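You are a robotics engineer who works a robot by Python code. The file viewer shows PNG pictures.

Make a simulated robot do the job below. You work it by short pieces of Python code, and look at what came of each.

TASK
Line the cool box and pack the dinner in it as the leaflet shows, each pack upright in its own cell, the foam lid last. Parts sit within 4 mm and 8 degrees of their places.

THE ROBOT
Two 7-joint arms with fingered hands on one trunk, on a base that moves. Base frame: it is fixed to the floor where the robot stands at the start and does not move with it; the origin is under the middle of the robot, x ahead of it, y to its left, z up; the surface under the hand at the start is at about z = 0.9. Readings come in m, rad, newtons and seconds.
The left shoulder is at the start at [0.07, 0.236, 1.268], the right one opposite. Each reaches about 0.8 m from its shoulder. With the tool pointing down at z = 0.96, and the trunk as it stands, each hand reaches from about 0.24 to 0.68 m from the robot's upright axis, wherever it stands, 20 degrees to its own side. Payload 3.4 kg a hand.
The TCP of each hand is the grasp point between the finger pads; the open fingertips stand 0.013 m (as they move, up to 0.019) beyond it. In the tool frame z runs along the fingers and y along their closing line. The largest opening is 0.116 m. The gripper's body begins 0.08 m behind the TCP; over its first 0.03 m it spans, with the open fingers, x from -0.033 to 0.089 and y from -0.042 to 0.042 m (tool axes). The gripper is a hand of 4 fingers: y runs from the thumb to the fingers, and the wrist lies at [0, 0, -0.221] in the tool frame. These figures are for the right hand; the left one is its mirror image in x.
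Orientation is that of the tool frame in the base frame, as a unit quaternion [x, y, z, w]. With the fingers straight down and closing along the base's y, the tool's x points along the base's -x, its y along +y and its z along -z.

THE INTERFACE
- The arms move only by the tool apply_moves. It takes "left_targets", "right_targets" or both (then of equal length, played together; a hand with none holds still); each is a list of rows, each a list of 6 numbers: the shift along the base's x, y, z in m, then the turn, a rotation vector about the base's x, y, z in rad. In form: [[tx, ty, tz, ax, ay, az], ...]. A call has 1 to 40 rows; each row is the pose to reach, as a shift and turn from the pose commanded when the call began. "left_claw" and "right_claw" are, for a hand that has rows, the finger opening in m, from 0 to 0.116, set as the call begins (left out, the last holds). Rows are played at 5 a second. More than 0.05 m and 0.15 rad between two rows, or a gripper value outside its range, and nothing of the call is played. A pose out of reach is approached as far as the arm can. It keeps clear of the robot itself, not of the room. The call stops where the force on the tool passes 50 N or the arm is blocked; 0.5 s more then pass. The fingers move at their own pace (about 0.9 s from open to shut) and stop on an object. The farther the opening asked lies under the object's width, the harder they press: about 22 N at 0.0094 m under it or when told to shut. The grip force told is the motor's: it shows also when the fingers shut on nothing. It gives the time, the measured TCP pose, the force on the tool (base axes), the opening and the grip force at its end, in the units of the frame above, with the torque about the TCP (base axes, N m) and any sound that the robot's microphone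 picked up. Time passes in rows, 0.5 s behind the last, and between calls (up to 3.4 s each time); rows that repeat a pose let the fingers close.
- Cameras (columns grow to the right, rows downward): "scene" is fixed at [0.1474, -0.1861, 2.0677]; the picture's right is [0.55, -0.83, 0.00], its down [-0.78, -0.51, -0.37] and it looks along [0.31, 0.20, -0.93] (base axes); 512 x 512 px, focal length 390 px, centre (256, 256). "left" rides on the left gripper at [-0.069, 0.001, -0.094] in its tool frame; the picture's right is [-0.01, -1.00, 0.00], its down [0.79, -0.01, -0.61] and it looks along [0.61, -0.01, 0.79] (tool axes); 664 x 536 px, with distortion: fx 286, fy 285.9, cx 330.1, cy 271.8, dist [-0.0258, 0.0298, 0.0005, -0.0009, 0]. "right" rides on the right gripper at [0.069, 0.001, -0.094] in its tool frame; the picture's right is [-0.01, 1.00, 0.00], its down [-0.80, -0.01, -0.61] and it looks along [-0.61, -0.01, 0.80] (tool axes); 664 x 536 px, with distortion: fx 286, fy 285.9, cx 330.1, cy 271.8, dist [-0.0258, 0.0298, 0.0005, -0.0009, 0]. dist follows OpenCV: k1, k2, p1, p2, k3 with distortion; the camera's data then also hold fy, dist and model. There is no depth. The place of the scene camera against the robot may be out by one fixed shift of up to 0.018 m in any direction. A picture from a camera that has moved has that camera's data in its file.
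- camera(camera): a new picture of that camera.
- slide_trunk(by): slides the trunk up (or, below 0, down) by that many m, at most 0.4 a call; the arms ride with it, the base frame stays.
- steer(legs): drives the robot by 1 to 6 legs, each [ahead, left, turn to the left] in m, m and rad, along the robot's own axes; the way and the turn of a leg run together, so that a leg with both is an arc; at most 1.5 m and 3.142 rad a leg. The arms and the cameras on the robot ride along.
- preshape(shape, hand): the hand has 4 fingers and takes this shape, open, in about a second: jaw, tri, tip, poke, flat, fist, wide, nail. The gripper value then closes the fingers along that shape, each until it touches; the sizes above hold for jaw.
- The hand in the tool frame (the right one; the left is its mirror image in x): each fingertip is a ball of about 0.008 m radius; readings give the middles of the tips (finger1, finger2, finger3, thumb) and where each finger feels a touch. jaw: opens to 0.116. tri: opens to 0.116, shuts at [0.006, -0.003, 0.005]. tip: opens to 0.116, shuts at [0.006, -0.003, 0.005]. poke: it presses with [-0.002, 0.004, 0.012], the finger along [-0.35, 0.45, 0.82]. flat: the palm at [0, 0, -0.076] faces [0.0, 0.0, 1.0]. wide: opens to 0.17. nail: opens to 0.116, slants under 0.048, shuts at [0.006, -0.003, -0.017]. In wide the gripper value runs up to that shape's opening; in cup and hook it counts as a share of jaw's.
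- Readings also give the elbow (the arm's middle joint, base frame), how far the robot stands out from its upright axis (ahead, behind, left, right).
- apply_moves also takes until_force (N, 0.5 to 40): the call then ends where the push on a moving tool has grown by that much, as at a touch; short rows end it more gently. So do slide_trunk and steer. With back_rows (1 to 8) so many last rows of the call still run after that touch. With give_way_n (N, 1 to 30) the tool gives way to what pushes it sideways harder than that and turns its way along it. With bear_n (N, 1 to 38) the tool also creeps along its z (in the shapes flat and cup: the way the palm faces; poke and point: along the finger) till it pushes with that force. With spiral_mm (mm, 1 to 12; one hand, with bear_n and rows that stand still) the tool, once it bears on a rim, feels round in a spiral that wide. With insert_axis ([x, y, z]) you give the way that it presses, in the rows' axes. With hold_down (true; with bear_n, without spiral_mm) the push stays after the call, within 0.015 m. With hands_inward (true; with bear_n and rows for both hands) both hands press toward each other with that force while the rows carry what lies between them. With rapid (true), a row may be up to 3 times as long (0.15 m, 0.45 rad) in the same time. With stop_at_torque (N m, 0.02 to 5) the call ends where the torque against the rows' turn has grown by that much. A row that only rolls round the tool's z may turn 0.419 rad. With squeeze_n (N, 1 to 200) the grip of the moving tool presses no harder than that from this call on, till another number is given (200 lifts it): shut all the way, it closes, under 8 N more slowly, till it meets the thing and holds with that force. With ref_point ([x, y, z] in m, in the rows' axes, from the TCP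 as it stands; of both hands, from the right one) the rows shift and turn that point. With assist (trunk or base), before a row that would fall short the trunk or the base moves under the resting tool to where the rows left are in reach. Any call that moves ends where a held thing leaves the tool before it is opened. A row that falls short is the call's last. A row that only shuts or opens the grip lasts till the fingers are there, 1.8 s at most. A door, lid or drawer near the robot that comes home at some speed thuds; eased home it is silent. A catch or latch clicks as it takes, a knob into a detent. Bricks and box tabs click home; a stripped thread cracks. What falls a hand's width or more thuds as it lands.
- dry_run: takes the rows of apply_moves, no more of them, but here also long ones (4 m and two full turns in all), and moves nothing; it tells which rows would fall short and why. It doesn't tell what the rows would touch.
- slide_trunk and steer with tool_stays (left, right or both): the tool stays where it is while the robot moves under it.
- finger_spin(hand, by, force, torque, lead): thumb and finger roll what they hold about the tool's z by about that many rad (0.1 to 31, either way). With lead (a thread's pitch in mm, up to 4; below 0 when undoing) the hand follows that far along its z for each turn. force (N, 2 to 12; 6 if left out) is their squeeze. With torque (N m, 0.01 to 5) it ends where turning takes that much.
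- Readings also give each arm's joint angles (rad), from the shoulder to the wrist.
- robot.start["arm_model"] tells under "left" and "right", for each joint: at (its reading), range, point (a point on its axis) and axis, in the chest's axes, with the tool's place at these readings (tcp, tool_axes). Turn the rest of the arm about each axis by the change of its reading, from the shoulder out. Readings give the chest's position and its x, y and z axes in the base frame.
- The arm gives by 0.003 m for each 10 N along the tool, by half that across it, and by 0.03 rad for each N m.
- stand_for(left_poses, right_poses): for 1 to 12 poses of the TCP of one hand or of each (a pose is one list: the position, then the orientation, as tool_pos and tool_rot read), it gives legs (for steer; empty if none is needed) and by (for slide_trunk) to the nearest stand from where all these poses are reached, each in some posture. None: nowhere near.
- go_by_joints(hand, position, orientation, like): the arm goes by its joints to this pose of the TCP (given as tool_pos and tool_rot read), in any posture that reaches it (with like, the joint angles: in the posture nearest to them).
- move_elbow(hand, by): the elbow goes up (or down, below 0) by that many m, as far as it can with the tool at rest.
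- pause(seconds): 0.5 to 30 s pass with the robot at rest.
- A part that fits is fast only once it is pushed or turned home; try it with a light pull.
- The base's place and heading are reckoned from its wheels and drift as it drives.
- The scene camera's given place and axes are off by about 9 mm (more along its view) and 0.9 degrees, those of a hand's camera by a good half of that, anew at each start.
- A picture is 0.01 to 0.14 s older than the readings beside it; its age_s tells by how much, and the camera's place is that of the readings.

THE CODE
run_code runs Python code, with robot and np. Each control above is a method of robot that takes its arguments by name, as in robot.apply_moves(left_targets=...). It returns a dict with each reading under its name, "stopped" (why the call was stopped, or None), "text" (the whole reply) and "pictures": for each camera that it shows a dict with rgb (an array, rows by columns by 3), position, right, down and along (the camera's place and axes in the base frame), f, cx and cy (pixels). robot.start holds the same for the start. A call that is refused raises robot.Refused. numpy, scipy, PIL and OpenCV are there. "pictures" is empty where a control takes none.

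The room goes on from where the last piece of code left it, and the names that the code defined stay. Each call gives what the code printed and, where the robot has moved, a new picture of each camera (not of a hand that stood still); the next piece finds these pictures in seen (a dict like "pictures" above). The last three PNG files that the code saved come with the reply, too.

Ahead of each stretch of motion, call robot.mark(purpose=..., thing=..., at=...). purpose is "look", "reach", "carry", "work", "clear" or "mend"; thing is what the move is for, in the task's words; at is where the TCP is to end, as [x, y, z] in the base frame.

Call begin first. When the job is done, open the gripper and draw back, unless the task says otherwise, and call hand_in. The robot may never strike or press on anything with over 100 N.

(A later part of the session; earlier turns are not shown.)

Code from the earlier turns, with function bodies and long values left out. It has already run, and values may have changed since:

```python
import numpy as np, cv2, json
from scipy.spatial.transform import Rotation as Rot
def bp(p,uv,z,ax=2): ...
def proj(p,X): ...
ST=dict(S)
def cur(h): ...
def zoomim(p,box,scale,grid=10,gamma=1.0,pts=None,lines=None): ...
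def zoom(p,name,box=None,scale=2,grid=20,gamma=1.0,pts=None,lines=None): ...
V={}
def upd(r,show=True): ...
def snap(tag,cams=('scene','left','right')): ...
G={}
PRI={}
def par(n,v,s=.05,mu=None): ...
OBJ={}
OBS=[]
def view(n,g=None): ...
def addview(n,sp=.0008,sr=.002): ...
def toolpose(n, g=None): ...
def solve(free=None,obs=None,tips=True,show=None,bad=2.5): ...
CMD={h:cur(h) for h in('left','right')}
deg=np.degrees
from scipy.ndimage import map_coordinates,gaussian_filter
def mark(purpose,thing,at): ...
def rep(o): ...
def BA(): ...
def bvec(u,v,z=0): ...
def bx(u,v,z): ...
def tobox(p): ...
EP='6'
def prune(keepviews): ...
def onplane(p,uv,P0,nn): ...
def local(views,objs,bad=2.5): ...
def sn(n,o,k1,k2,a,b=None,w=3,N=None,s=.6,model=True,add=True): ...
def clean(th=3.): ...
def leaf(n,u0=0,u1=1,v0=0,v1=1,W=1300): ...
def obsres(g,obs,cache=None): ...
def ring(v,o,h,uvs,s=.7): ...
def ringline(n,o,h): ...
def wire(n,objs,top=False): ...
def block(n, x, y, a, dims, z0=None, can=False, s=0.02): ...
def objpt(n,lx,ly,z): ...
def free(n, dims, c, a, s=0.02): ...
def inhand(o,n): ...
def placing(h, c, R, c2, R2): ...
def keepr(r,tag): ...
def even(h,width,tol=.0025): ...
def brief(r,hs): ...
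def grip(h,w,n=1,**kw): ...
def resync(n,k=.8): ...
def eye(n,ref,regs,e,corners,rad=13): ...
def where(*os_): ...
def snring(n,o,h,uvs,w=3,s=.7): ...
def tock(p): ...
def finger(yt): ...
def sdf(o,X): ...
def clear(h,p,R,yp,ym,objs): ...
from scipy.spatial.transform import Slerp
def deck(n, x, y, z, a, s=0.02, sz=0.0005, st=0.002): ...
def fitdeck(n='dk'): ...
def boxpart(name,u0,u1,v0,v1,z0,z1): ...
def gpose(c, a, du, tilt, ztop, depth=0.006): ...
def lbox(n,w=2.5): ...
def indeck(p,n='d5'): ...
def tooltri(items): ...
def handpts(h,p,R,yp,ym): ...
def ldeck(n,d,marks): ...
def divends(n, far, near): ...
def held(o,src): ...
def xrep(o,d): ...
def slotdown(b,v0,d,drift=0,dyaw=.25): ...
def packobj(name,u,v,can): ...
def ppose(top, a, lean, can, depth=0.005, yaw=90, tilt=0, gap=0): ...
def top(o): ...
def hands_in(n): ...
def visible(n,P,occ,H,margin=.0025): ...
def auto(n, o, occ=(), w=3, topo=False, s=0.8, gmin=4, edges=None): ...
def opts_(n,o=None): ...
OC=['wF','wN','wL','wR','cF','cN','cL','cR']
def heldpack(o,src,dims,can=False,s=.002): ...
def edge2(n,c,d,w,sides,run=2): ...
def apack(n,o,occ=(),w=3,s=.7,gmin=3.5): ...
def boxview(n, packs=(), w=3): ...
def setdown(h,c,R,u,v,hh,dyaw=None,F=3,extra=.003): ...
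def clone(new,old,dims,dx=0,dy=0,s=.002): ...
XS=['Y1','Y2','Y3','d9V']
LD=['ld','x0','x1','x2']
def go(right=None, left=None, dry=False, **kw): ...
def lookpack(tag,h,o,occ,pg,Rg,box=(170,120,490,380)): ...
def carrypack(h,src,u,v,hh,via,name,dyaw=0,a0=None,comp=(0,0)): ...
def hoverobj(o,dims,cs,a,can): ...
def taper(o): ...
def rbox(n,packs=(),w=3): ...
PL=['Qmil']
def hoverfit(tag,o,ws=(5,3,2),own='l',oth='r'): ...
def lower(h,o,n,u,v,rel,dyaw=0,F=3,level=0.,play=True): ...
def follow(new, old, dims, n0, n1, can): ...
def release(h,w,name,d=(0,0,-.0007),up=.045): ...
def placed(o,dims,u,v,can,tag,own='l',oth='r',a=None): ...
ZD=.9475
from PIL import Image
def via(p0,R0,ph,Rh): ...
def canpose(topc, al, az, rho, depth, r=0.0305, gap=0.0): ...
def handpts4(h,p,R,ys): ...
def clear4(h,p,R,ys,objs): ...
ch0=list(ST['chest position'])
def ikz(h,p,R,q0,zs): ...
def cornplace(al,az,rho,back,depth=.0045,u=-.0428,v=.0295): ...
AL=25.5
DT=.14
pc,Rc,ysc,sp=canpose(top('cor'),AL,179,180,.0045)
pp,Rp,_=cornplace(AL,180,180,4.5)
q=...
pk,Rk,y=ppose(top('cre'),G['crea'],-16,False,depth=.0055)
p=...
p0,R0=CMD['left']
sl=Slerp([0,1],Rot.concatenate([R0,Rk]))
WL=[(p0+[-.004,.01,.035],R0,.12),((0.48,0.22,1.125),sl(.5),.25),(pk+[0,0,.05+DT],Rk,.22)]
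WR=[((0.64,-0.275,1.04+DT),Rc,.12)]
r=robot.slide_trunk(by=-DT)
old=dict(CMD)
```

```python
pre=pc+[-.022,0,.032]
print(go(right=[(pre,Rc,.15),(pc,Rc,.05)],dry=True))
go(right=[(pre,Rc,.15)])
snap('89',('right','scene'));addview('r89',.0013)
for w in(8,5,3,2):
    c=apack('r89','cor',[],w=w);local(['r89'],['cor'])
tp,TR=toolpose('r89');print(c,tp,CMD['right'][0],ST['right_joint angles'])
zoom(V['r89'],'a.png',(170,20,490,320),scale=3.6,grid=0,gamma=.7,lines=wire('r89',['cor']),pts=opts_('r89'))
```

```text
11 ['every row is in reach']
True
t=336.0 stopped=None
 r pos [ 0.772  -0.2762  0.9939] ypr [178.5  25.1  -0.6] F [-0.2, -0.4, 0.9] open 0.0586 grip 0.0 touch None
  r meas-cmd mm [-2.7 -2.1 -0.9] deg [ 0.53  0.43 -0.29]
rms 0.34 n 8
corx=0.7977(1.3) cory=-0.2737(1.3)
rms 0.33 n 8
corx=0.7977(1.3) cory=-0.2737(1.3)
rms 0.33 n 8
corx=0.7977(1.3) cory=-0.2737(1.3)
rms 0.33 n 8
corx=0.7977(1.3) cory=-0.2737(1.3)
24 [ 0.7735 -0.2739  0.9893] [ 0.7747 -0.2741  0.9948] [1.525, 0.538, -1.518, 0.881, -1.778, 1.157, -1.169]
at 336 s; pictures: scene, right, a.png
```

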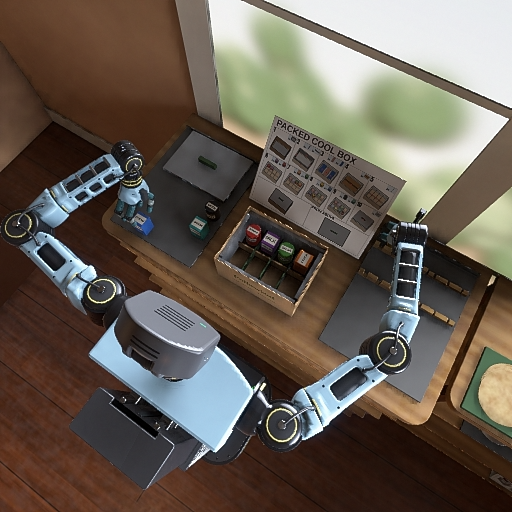

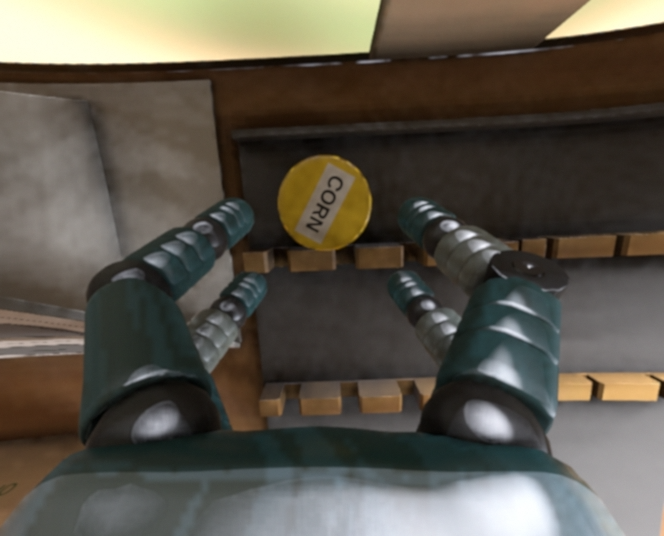

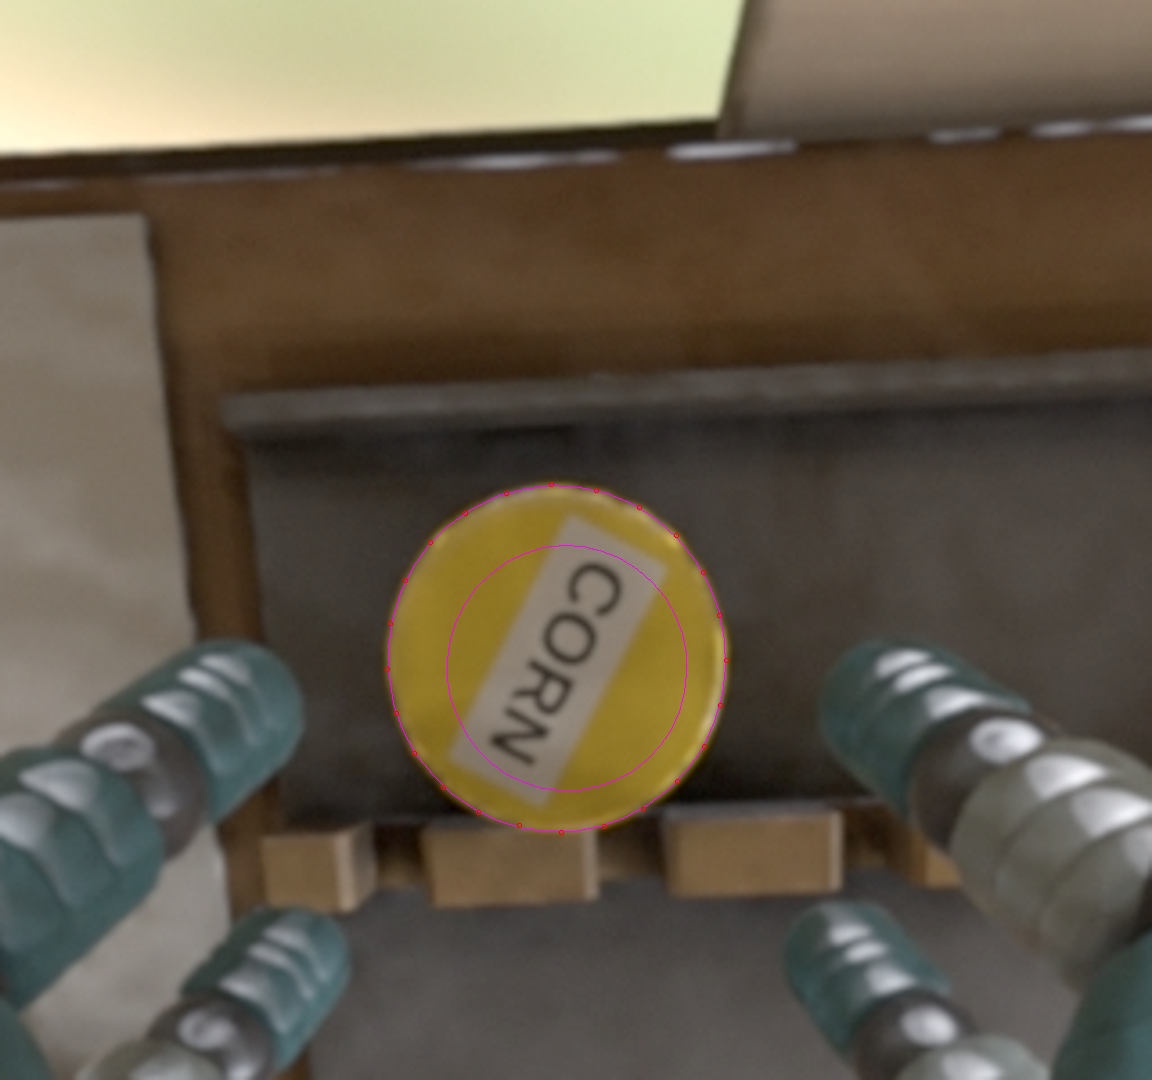

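```python
print({k:round(G[k],4) for k in G if k.startswith('r89_') or k in('toD','toH','tau','coD','coH','zt','mt','saD','saH','beD','beH')})
for n in [n for n in V if n[0]=='r' and n+'_0' in G][-45:]:
    st=V[n].get('st') or V[n].get('ST') or {}
    tp,_=toolpose(n)
    if 'right_tool_pos' in st: print(n,st['right_tool_pos'],np.round((tp-st['right_tool_pos'])*1000,1),np.round([G[f'{n}_{i}']*1000 for i in range(3)],1))
print(V['r89'].keys())
```

```text
{'zt': np.float64(0.9002), 'mt': np.float64(0.0093), 'toD': np.float64(0.0452), 'toH': np.float64(0.0636), 'saD': np.float64(0.045), 'saH': np.float64(0.0633), 'beD': np.float64(0.045), 'beH': np.float64(0.0611), 'coD': np.float64(0.0459), 'coH': np.float64(0.0617), 'tau': np.float64(0.0233), 'r89_0': np.float64(0.0), 'r89_1': np.float64(0.0), 'r89_2': np.float64(-0.004), 'r89_3': np.float64(-0.0001), 'r89_4': np.float64(0.0), 'r89_5': np.float64(0.0)}
r15 [0.4801, -0.1128, 1.0503] [ 0.2  1.2 -1. ] [ 0.9  0.5 -0.4]
r18 [0.5003, -0.2516, 1.2006] [0.3 2.4 0. ] [-0.2  0.4 -0.2]
r21 [0.4997, -0.2514, 1.2002] [0.7 1.4 0.5] [-0.1  0.1 -0.9]
r30 [0.4986, -0.2513, 1.2019] [ 2.1  2.4 -1.4] [-0.2  0.7 -0.4]
r31 [0.499, -0.2504, 1.2019] [ 1.3  1.4 -1.5] [-0.6  0.6 -0.5]
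r38 [0.4998, -0.2495, 1.2008] [ 0.4  0.4 -0.5] [-0.6  0.5 -0.6]
r40 [0.4998, -0.2496, 1.2008] [ 0.5  0.3 -0.5] [-0.5  0.3 -0.6]
r41 [0.4936, -0.4305, 0.9435] [ 0.5  0.8 -1.1] [0. 0. 0.]
r42 [0.4935, -0.4304, 0.9435] [ 0.6  0.8 -1.5] [ 0.   0.  -0.5]
r43 [0.5079, 0.0172, 1.0646] [0.5 1.  1.2] [-1.1 -0.4 -0.6]
r44 [0.5052, 0.0186, 0.9762] [ 0.8  1.  -0.2] [-0.5 -0.6  0.7]
r46 [0.71, -0.4293, 0.9729] [2.3 0.8 0. ] [ 0.3 -1.3 -0.6]
r47 [0.7085, -0.4259, 0.9387] [1.6 0.2 0.5] [0. 0. 0.]
r48 [0.7104, -0.4265, 0.939] [ 0.6  0.5 -0.3] [ 0.9  0.4 -0.3]
r49 [0.5047, -0.0371, 1.0172] [ 0.9  0.7 -0.3] [-1.1  0.1 -0.7]
r50 [0.5087, -0.0418, 0.9738] [-0.9  0.8 -0.5] [0. 0. 0.]
r51 [0.7106, -0.4722, 0.9742] [0.9 1.3 0.5] [ 1.9 -0.4 -0.2]
r53 [0.7108, -0.4728, 0.9385] [ 1.3  1.  -1.1] [ 1.6 -0.4  0.6]
r54 [0.5037, 0.0155, 1.0144] [ 0.6  1.1 -1.1] [ 1.3 -0.6 -0.5]
r55 [0.5043, 0.0175, 0.973] [0.9 1.5 0.1] [0. 0. 0.]
r56 [0.7092, -0.5174, 0.9672] [2.3 2.1 0.1] [ 1.4  0.6 -0.5]
r58 [0.7098, -0.5177, 0.9362] [ 1.9  1.1 -0.3] [1.  0.1 0.5]
r59 [0.5015, 0.0749, 1.015] [ 0.9 -0.1 -1.2] [-0.9 -1.1 -1. ]
r60 [0.5017, 0.073, 0.9881] [ 1.3  1.1 -0.8] [0. 0. 0.]
r61 [0.5036, 0.0743, 0.9722] [-1.1  0.8 -1.9] [-0.7 -0.9 -1.9]
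r62 [0.6928, -0.2906, 1.0076] [ 0.2  1.  -0.9] [-0.3 -0.8 -0.8]
r63 [0.6936, -0.29, 0.9699] [ 0.8  1.2 -1.2] [-0.1 -0.2 -0.8]
r64 [0.6936, -0.29, 0.9695] [ 0.8  1.2 -0.8] [-0.  -0.2 -0.8]
r65 [0.5484, 0.0499, 1.0462] [-0.8  0.8 -0.5] [-1.1  0.  -1.7]
r66 [0.5489, 0.0466, 1.0065] [-0.6  1.1  0.3] [0. 0. 0.]
r67 [0.5081, -0.0458, 0.9792] [-1.5  2.3 -2.5] [-2.5 -0.6 -1. ]
r68 [0.5111, -0.0386, 0.9784] [-0.5  1.1 -0.8] [-1.3 -0.7 -0.9]
r69 [0.5104, -0.0515, 1.0887] [-0.4  2.4 -0.9] [-0.9  0.6 -1. ]
r70 [0.5203, -0.2321, 1.1786] [0.8 0.5 0.4] [0. 0. 0.]
r72 [0.5198, -0.2325, 1.1786] [ 0.1  2.1 -0.6] [-0.6  1.6 -0.9]
r73 [0.52, -0.2324, 1.1784] [ 0.1  2.2 -0.6] [-0.5  1.7 -0.9]
r74 [0.5198, -0.2325, 1.1786] [ 0.2  2.1 -0.7] [-0.5  1.7 -1. ]
r75 [0.519, -0.2324, 1.1785] [0.9 2.4 0. ] [-0.6  2.1 -0.3]
r79 [0.5195, -0.2329, 1.1793] [ 0.4  0.8 -2.2] [-0.8  0.2 -2.2]
r80 [0.5197, -0.233, 1.1791] [ 0.2  1.2 -2.3] [-1.   0.7 -2.3]
r81 [0.5195, -0.2329, 1.1793] [ 0.3  1.3 -2.3] [-1.1  0.7 -2.3]
r85 [0.5193, -0.2329, 1.179] [ 0.7  1.4 -1.1] [ 0.2  0.6 -1. ]
r86 [0.5195, -0.2329, 1.1788] [ 0.5  2.  -0.9] [-0.   1.2 -0.5]
r87 [0.5191, -0.2329, 1.1791] [ 0.5  1.8 -1.3] [ 0.1  1.1 -1. ]
r89 [0.772, -0.2762, 0.9939] [ 1.5  2.3 -4.6] [ 0.  0. -4.]
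dict_keys(['position', 'right', 'down', 'along', 'f', 'cx', 'cy', 'fy', 'dist', 'model', 'age_s', 'rgb', 'cam', 'st'])
at 336 s; pictures: none, as the robot has not moved
```

```python
print([(o[0],o[2],o[3]) if False else (o[0],o[2]) for o in OBS if o[1]=='cor'],PRI.get('coH'),PRI.get('coD'))
addview('r88',.0013)
for w in(5,3,2):
    for n in('r87','r88','r89'): c=apack(n,'cor',[],w=w);print(n,c,end=' ')
    obs=[o for o in OBS if o[1]=='cor' and o[0] in('r87','r88','r89')]
    solve(free=lambda n:n.startswith('r89_') or n.startswith('r88_') or n in('corx','cory','coD','coH'),obs=obs,tips=False,bad=2.5)
print({k:round(G[k],4) for k in G if k.startswith('r89_') or k.startswith('r88_')})
zoom(V['r88'],'a.png',(250,0,400,100),scale=7,grid=0,gamma=.7,lines=wire('r88',['cor']),pts=opts_('r88'))
zoom(V['r87'],'b.png',(0,0,130,130),scale=7,grid=0,gamma=.7,lines=wire('r87',['cor']),pts=opts_('r87'))
```

```text
[('r8', 'ring'), ('r1', 'ring'), ('r0', 'ring'), ('r40', 'ring'), ('r46', 'ring'), ('r62', 'ring'), ('r62', 'ring'), ('r89', 'ring')] (0.062, 0.002) (0.0455, 0.001)
r87 23 r88 11 r89 24 rms 1.49 n 16
  bad ('r87', 'cor', 'ring', 0) [ 0.3 -0.4  2.4 -4.5 -0.4 -0.1]
coD=0.0466(0.3) coH=0.0629(0.6) corx=0.7979(0.5) cory=-0.2728(0.2)
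r87 22 r88 11 r89 24 rms 0.88 n 16
coD=0.0465(0.3) coH=0.0634(0.6) corx=0.7976(0.5) cory=-0.2729(0.2)
r87 22 r88 10 r89 24 rms 0.73 n 16
coD=0.0465(0.3) coH=0.0635(0.6) corx=0.7975(0.5) cory=-0.2729(0.2)
{'r89_0': np.float64(-0.0002), 'r89_1': np.float64(0.0007), 'r89_2': np.float64(-0.0008), 'r89_3': np.float64(0.0002), 'r89_4': np.float64(0.0001), 'r89_5': np.float64(0.0), 'r88_0': np.float64(-0.0), 'r88_1': np.float64(0.0003), 'r88_2': np.float64(-0.0002), 'r88_3': np.float64(0.0001), 'r88_4': np.float64(0.0001), 'r88_5': np.float64(0.0001)}
at 336 s; pictures: a.png, b.png
```

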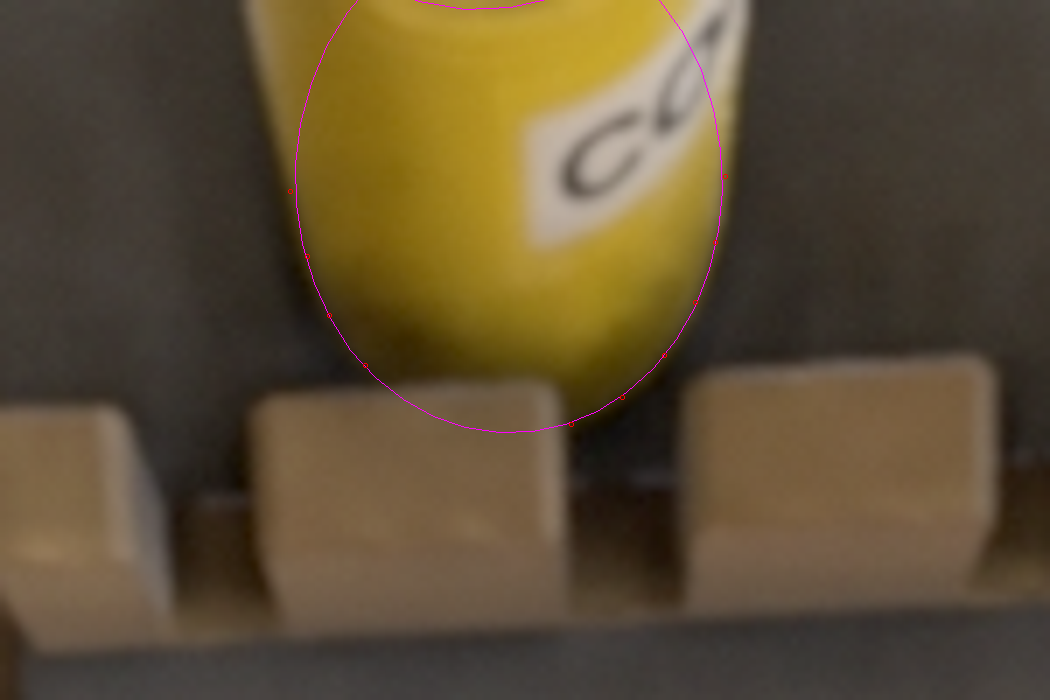

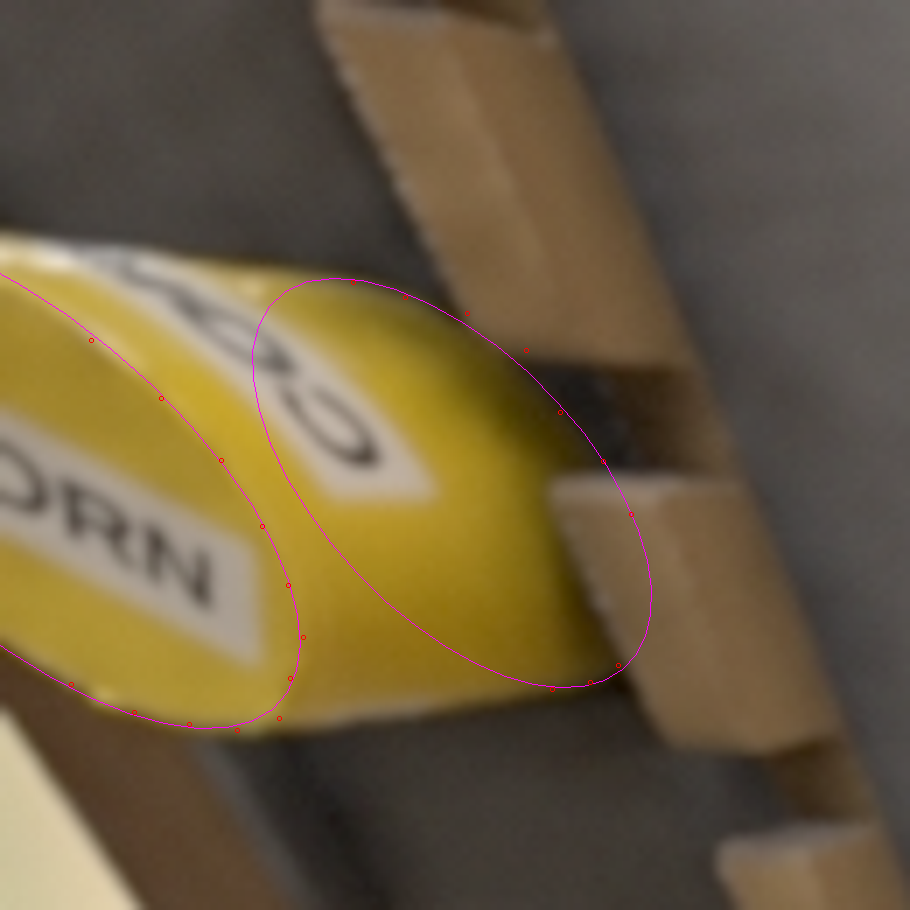

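```python
pc,Rc,ysc,sp=canpose(top('cor'),AL,179,180,.0055,r=.031)
resync('r89',.7)
go(right=[(pc+[-.004,0,.008],Rc,.07),(pc,Rc,.04)],sm=.3)
d=lookpack('90','right','cor',[],pc,Rc);print(ST['right_joint angles'])
```

```text
resync right [-1.4  0.9 -2.3] [ 0.74  0.58 -0.27]
t=338.3 stopped=None
 r pos [ 0.794  -0.2763  0.9637] ypr [178.8  25.5   0.1] F [0.2, 0.2, -0.9] open 0.0586 grip 0.1 touch None
  r meas-cmd mm [-1.4 -3.4  0.1] deg [-0.08 -0.04 -0.19]
rms 0.51 n 6

rms 0.63 n 6

rms 0.63 n 6

24 hand is off by [-1.1  0.3  0.4] in tool [-0.8 -0.3 -0.8]
[1.477, 0.398, -1.511, 0.628, -1.765, 1.077, -1.285]
at 338 s; pictures: scene, right, a.png
```

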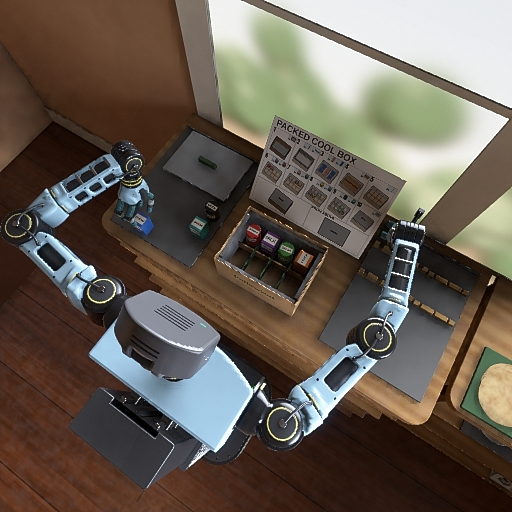

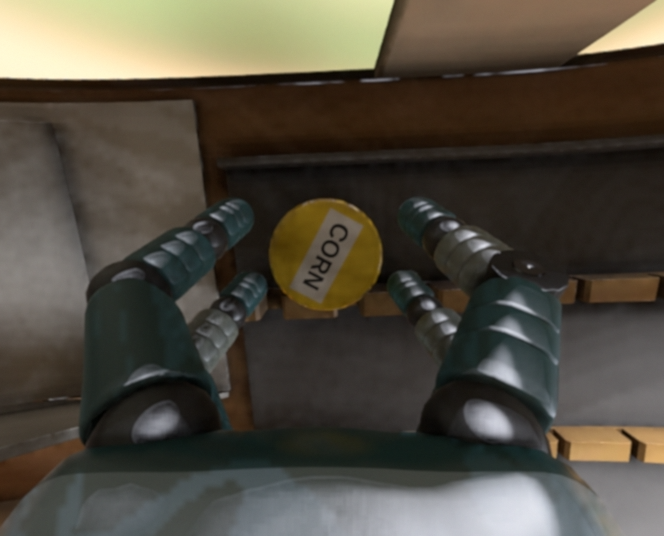

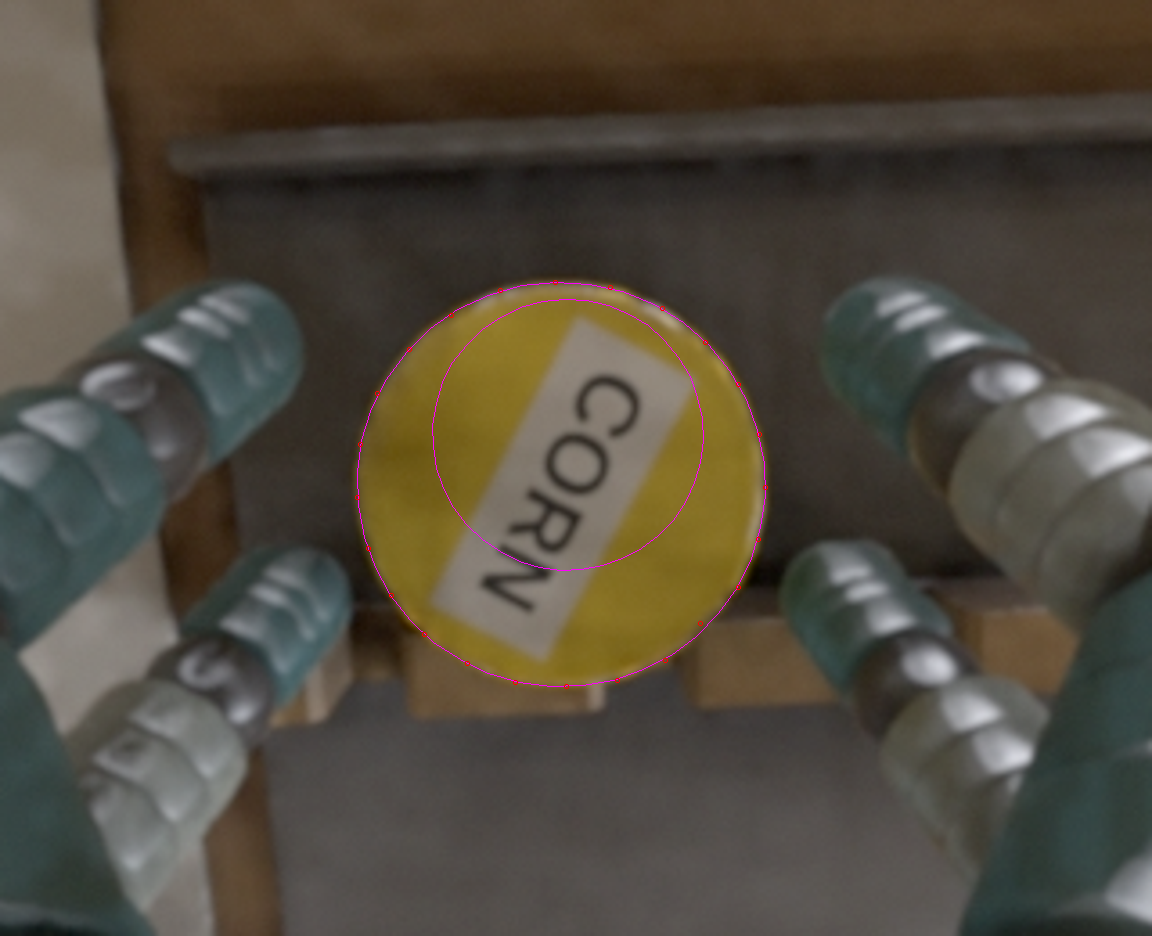

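```python
grip('right',0.0,squeeze_n=10)
print(ST['right_fingertips'])
d=lookpack('91','right','cor',[],pc,Rc)
```

```text
t=340.0 stopped=None
 r pos [ 0.7938 -0.2761  0.9637] ypr [179.   25.4   0.1] F [-0.28, 0.19, 0.12] open 0.0286 grip 7.1 touch [[0.016, 0.0188, 0.0042], [-0.0155, 0.0197, 0.006], [-0.0165, -0.0168, 0.0056], [0.016, -0.0171, 0.0033]]
[[0.019, 0.0241, 0.0051], [-0.0182, 0.0243, 0.0055], [-0.019, -0.0223, 0.0047], [0.0193, -0.0222, 0.0054]]
rms 1.25 n 6

rms 1.19 n 6

rms 1.0 n 6

20 hand is off by [-0.4  1.6  0.5] in tool [-0.1 -1.6 -0.6]
at 340 s; pictures: scene, right, a.png
```

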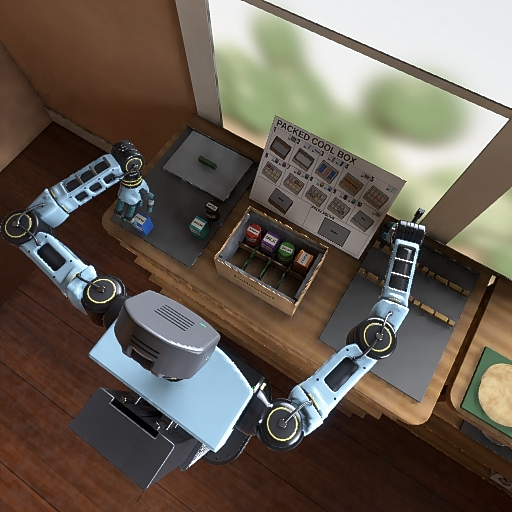

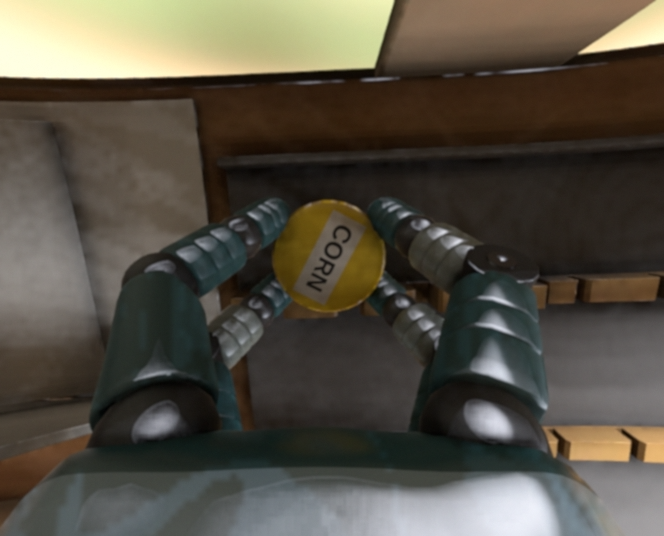

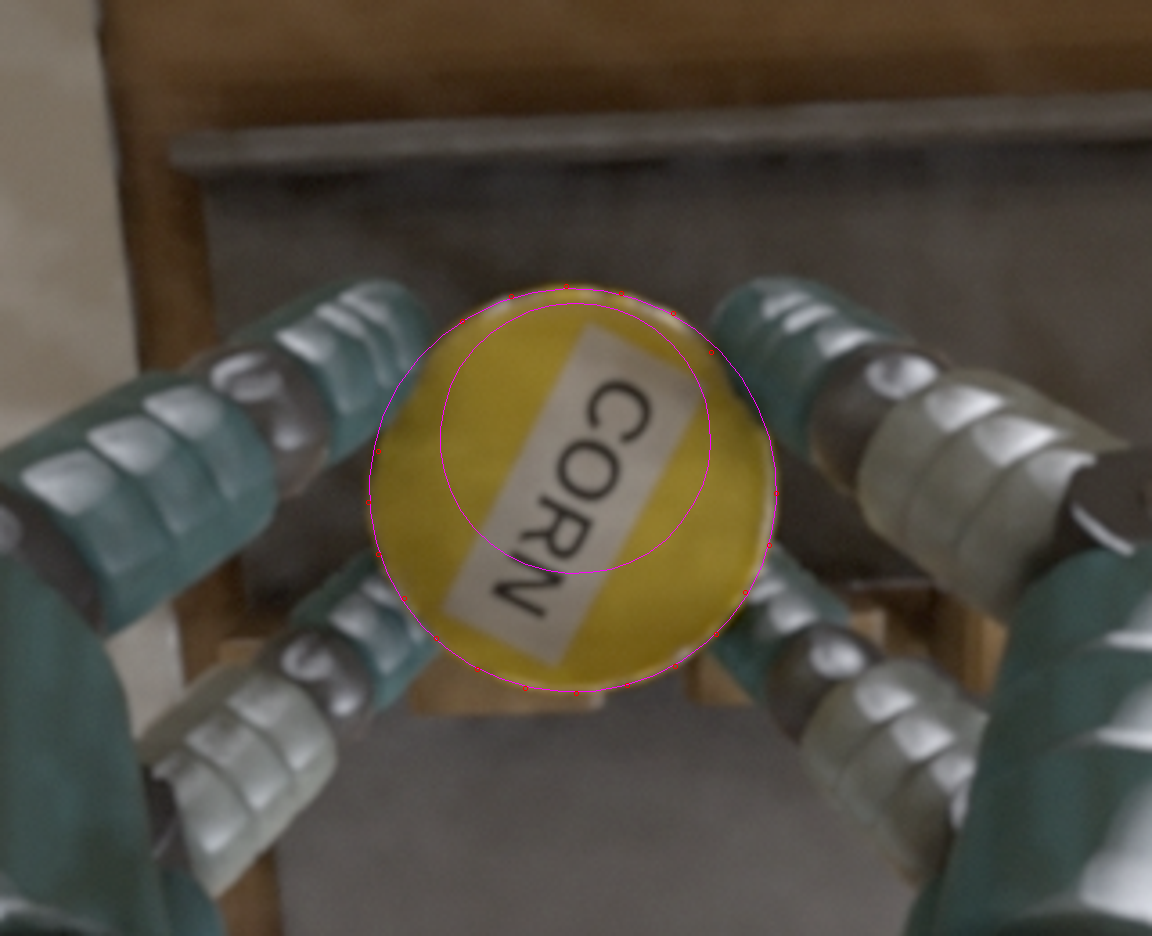

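```python
resync('r91',.9)
BK=4.5
c0=OBJ['cor'](G)((0,0,.5));R00=Rot.from_euler('z',-1,degrees=True)
Db=Rot.from_rotvec(np.radians(BK)*bvec(0,1,0));piv=bx(-.043+.0215,.0295,ZD)
cfin=piv+Db.apply(bx(-.043,.0295,ZD+G['coH']/2)-piv);R2=Db*Rot.from_euler('z',BA())
pf,Rf=placing('right',c0,R00,cfin,R2);ph=pf+[0,0,.0405];p0,R0=CMD['right']
print(pf,clear4('right',pf,Rf,np.array([.0243,.0243,.0223,.0223]),OC+LD+PL))
sl=Slerp([0,1],Rot.concatenate([R0,Rf]))
W=[(p0+[0,0,.03],R0,.06),(p0+[-.006,0,.048],R0,.1),((0.70,-0.27,1.075),sl(.2),.2),((0.57,-0.19,1.115),sl(.6),.22),((ph[0]+.004,ph[1]-.015,1.115),Rf,.2),(ph+[0,0,.04],Rf,.12),(ph,Rf,.07)]
mark('carry','corn',pf)
go(right=W)
snap('92',('right','scene'));addview('r92',.0013)
follow('Hc','cor',('coD','coD','coH'),'r91','r92',True) if 'corp' in G else None
t0,T0=toolpose('r91');t1,T1=toolpose('r92');cs=t1+T1@T0.T@(c0-t0);e=Rot.from_matrix(T1@T0.T).as_euler('ZYX');print(tobox(cs),deg(e))
hoverobj('Hc',('coD','coD','coH'),cs,e[0],True);par('Hcp',e[1],.015);par('Hcr',e[2],.015)
zoom(V['r92'],'a.png',(100,20,560,440),scale=2.8,grid=0,gamma=.7,lines=wire('r92',['Hc','box'+EP]+XS+PL))
```

```text
resync right [-0.4  1.6  0.5] [ 0.2  -0.04 -0.19]
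[0.4646 0.047  1.0038] {'wF': 97.2, 'wN': 4.5, 'wL': 31.5, 'wR': 92.1, 'cF': 110.5, 'cN': 11.7, 'cL': 44.0, 'cR': 104.8, 'ld': 23.6, 'x0': 49.0, 'x1': 3.4, 'x2': 3.0, 'Qmil': 37.7, 'Qtom': 43.3, 'Qnoo': 71.2, 'Qsal': 43.2}
t=345.8 stopped=None
 r pos [0.4633 0.0446 1.0446] ypr [-177.3   21.    -0.1] F [0.0, -0.2, -1.1] open 0.0292 grip 9.6 touch [[0.0158, 0.0189, 0.0028], [-0.0153, 0.018, 0.0059], [-0.016, -0.0154, 0.0047], [0.0162, -0.017, 0.0032]]
  r meas-cmd mm [-1.3 -2.4  0.3] deg [-0.03  0.04  0.03]
[-0.041   0.0287  1.0224] [3.9241 4.6785 0.1254]
at 346 s; pictures: scene, right, a.png
```

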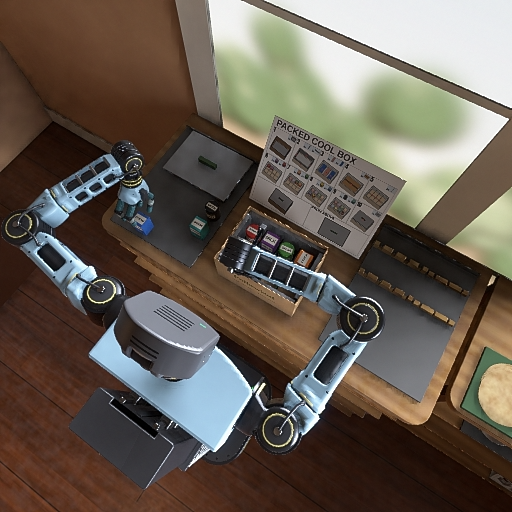

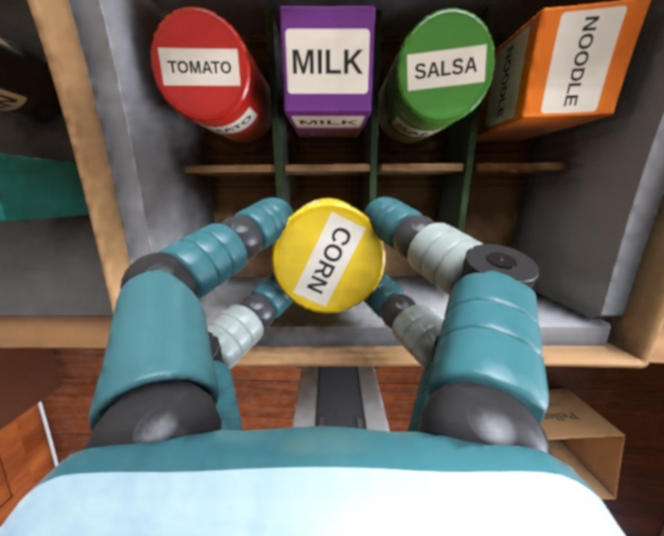

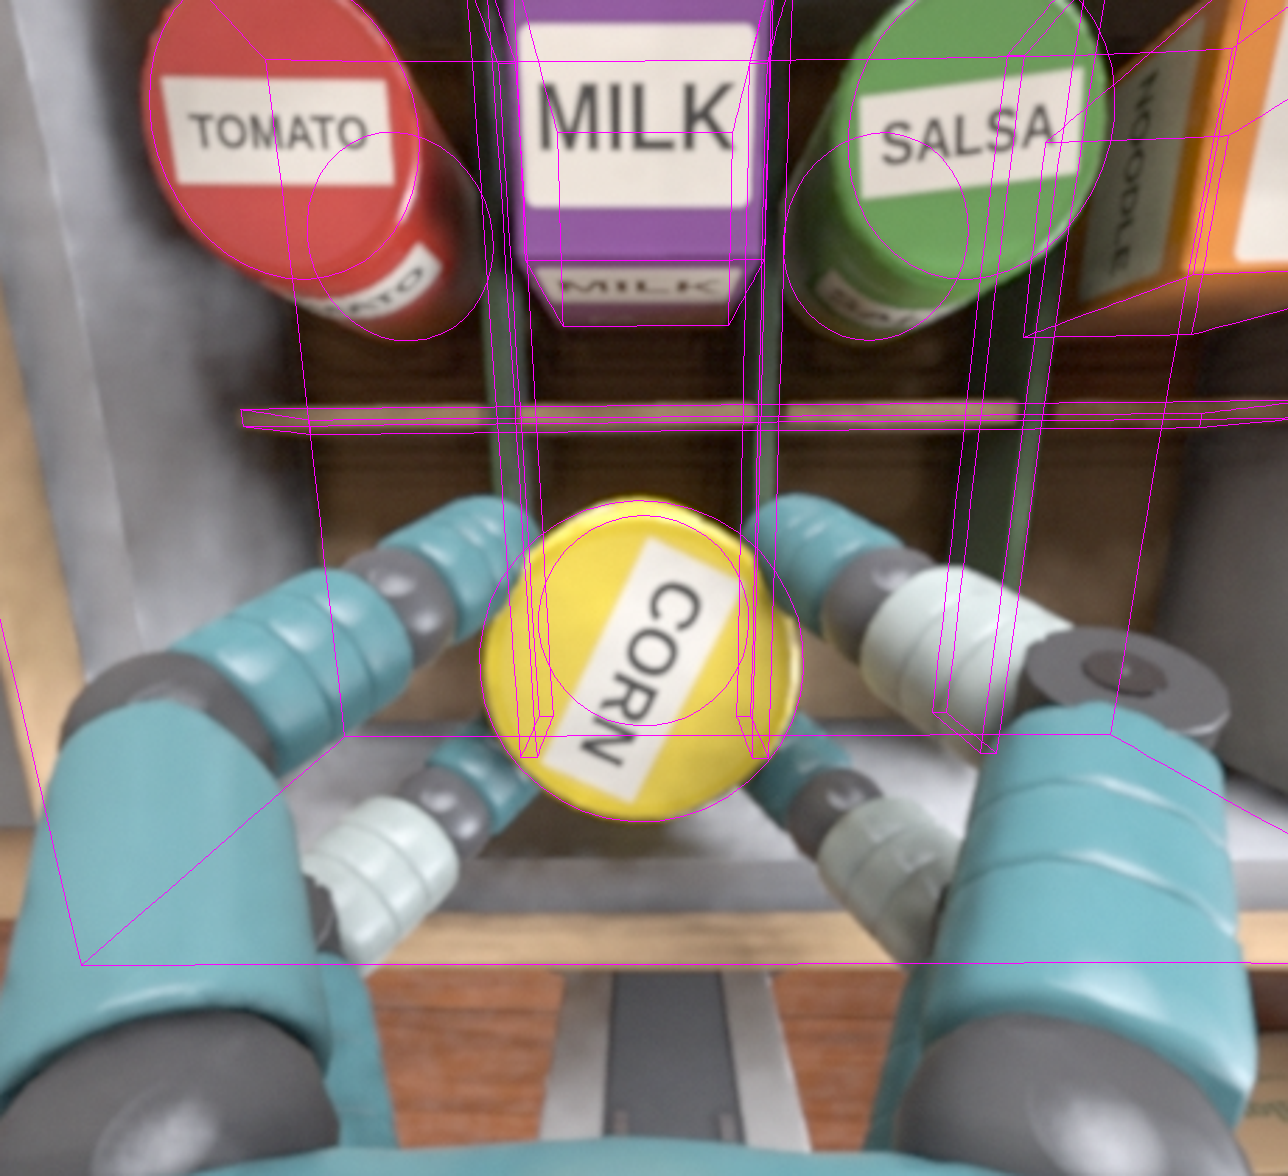

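```python
def ownfit(n,o,ws=(5,3,2),packs=True):
    for w in ws:
        boxview(n,PL+[o],min(w,3))
        for q in PL: apack(n,q,[x for x in PL+[o]+XS+OC if x!=q],w=min(w,3),s=1.)
        apack(n,o,PL+XS+OC,w=w)
        local([n],[o],bad=3.5)
    c,R=inhand(o,n);print('bottom',np.round(tobox(OBJ[o](G)((0,0,0)))*1000,1),'top',np.round(tobox(OBJ[o](G)((0,0,1)))*1000,1));return c,R
c,R=ownfit('r92','Hc')
zoom(V['r92'],'a.png',(60,0,660,400),scale=2.5,grid=0,gamma=.7,lines=wire('r92',['Hc','box'+EP]+XS+PL,top=True),pts=opts_('r92'))
tiles_=[zoomim(V[n],(255,185,405,325),5,0,1.,None,None) for n in('r91','r92')]
im=Image.new('RGB',(tiles_[0].width*2,tiles_[0].height));im.paste(tiles_[0],(0,0));im.paste(tiles_[1],(tiles_[0].width,0));im.save('b.png')
```

```text
rms 1.06 n 12
Hcx=0.4641(0.5) Hcy=0.0441(0.5) Hcz=1.0206(0.4) Hca=0.0685(0.1) Hcp=0.0814(14.9) Hcr=0.0025(14.9)
rms 1.04 n 12
Hcx=0.4641(0.5) Hcy=0.0438(0.5) Hcz=1.0207(0.4) Hca=0.0685(0.1) Hcp=0.0814(14.9) Hcr=0.0026(14.9)
rms 0.91 n 12
Hcx=0.4640(0.5) Hcy=0.0437(0.5) Hcz=1.0206(0.4) Hca=0.0685(0.1) Hcp=0.0814(14.9) Hcr=0.0026(14.9)
tool [0.4639 0.0452 1.0447] cmd [0.4646 0.047  1.0443] in hand [-8.6  1.6 22.6] obj in box [ -41.8   27.7 1020.6] ypr [1.14 4.66 0.15]
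bottom [-44.4  27.7 988.9] top [ -39.2   27.7 1052.2]
at 346 s; pictures: a.png, b.png
```

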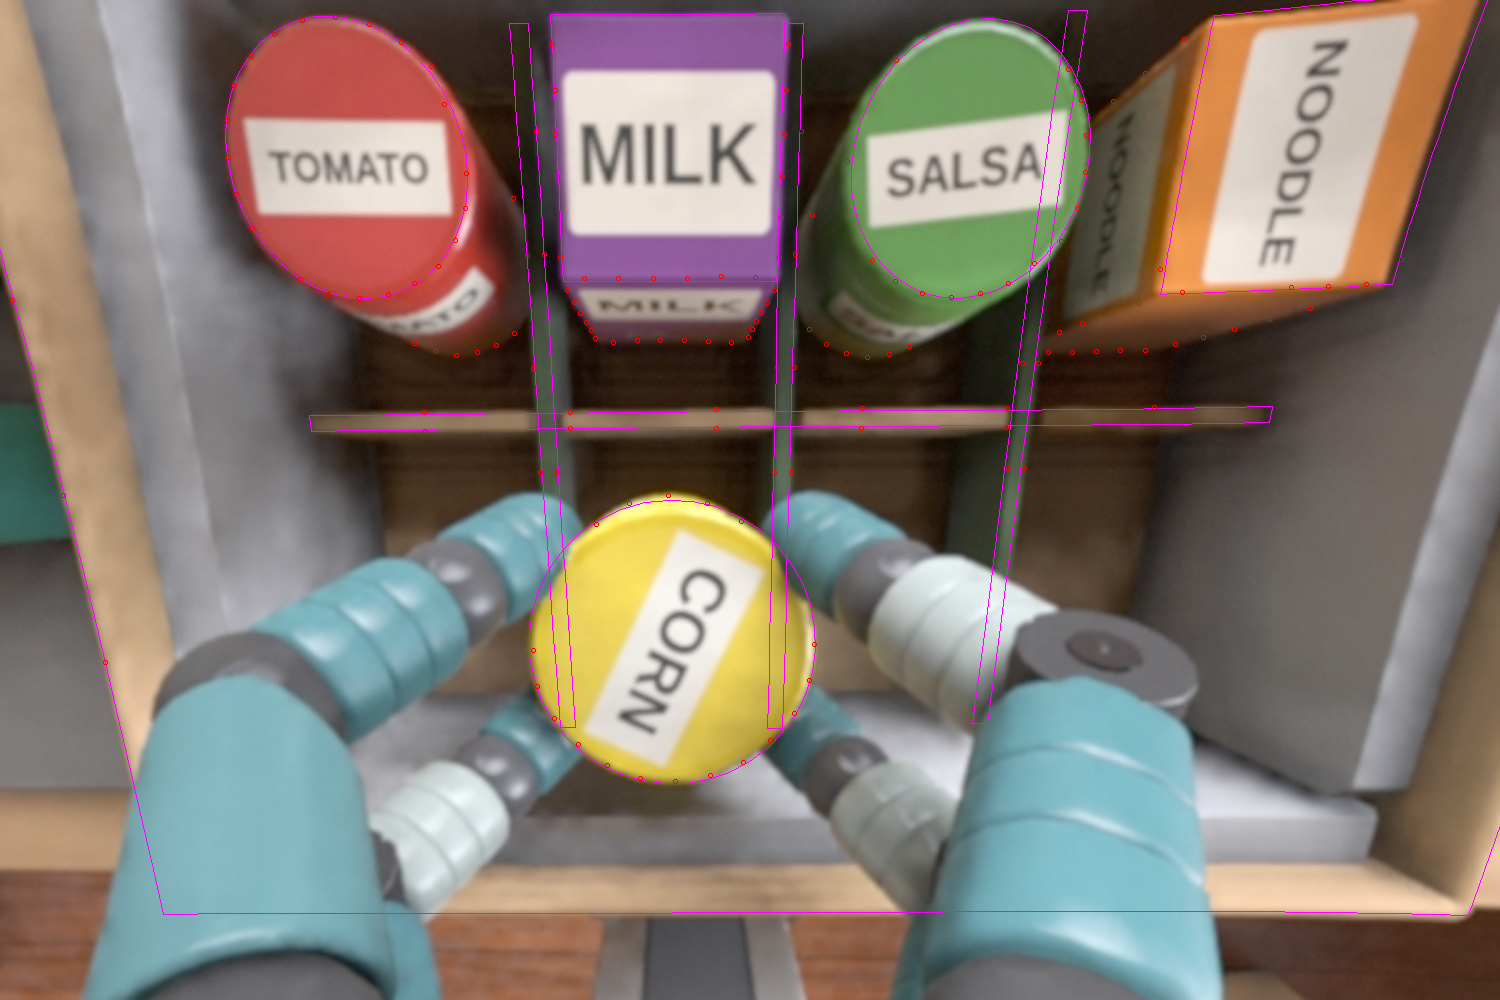

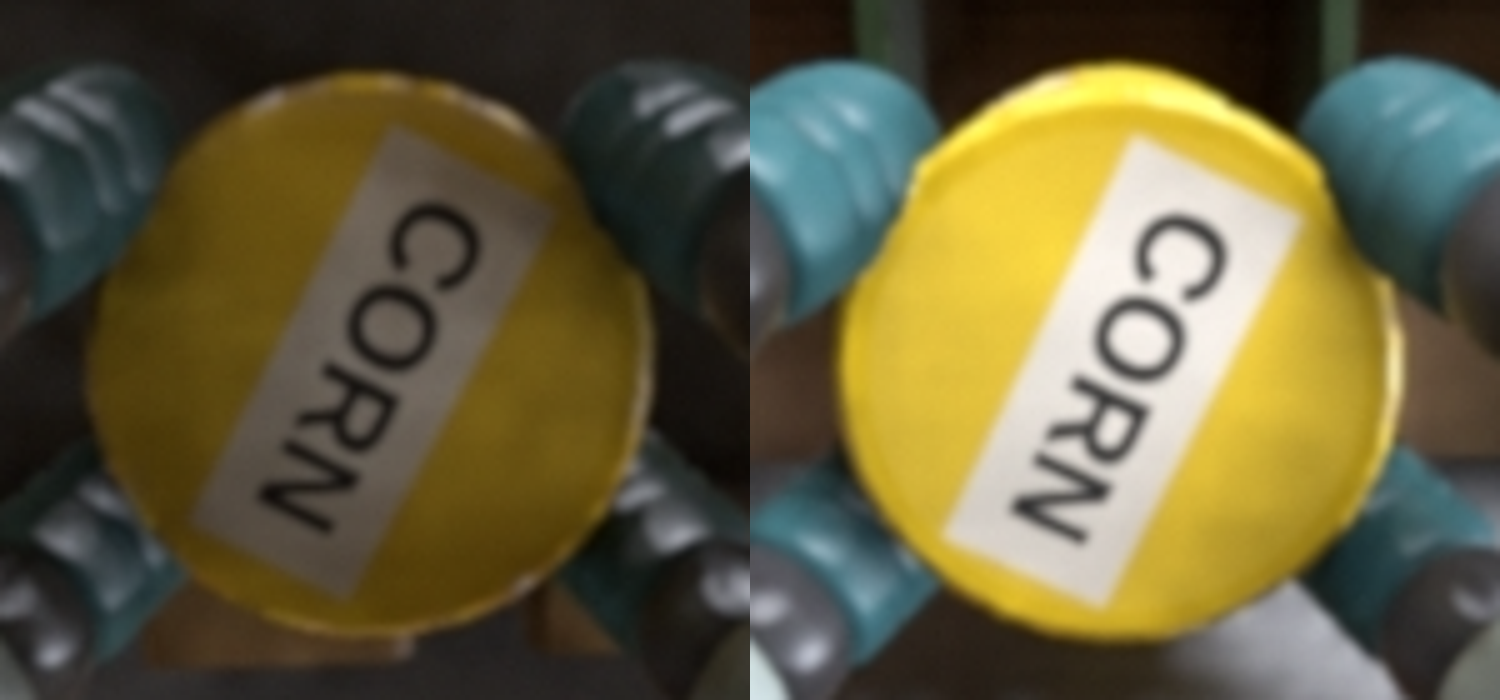

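```python
def cornfit(n,o,it=3):
    for k in range(it):
        p=view(n);f=OBJ[o](G);OBS[:]=[x for x in OBS if not(x[0]==n and x[1]==o)]
        a0=G[o+'a']-BA()
        for h,angs in((1,[85,95,105,165,175,185,195,255,265,275]),(0,[-14,-7,0,7,14])):
            out=[]
            for a in np.radians(angs)-a0:
                q,q2=proj(p,np.array([f((np.cos(a),np.sin(a),h)),f((np.cos(a+.02),np.sin(a+.02),h))]))
                c=proj(p,np.array([f((0,0,h))]))[0];d=(q-c)/np.linalg.norm(q-c);ts=np.linspace(-6,6,61)
                im=V[n]['rgb'].astype(float);yl=im[...,0]+im[...,1]-2*im[...,2]*0-im[...,2]*0
                pr=map_coordinates(im[...,0],[q[1]+ts*d[1],q[0]+ts*d[0]],order=1);g=-np.gradient(gaussian_filter(pr,2));i=g.argmax()
                out.append(q+ts[i]*d)
            ring(n,o,h,out,.5)
        local([n],[o],bad=3.5)
    inhand(o,n);print('bottom',np.round(tobox(OBJ[o](G)((0,0,0)))*1000,1),'top',np.round(tobox(OBJ[o](G)((0,0,1)))*1000,1))
par('Hcp',.005,.08);G['Hcx']+=.0015
cornfit('r92','Hc')
zoom(V['r92'],'a.png',(255,180,405,325),scale=7,grid=0,gamma=1.2,lines=wire('r92',['Hc']),pts=opts_('r92'))
```

```text
rms 0.84 n 12
Hcx=0.4655(0.2) Hcy=0.0441(0.3) Hcz=1.0186(0.5) Hca=0.0685(0.1) Hcp=-0.0081(4.5) Hcr=0.0123(9.3)
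rms 0.84 n 12
Hcx=0.4655(0.2) Hcy=0.0441(0.3) Hcz=1.0186(0.5) Hca=0.0685(0.1) Hcp=-0.0092(4.5) Hcr=0.0112(9.5)
rms 0.85 n 12
Hcx=0.4655(0.2) Hcy=0.0441(0.3) Hcz=1.0186(0.5) Hca=0.0685(0.1) Hcp=-0.0082(4.5) Hcr=0.0124(9.5)
tool [0.4639 0.0453 1.0447] cmd [0.4646 0.047  1.0443] in hand [-7.9  1.3 25. ] obj in box [ -40.3   28.  1018.6] ypr [ 1.14 -0.47  0.71]
bottom [-40.   28.4 986.9] top [ -40.5   27.6 1050.3]
at 346 s; pictures: a.png
```

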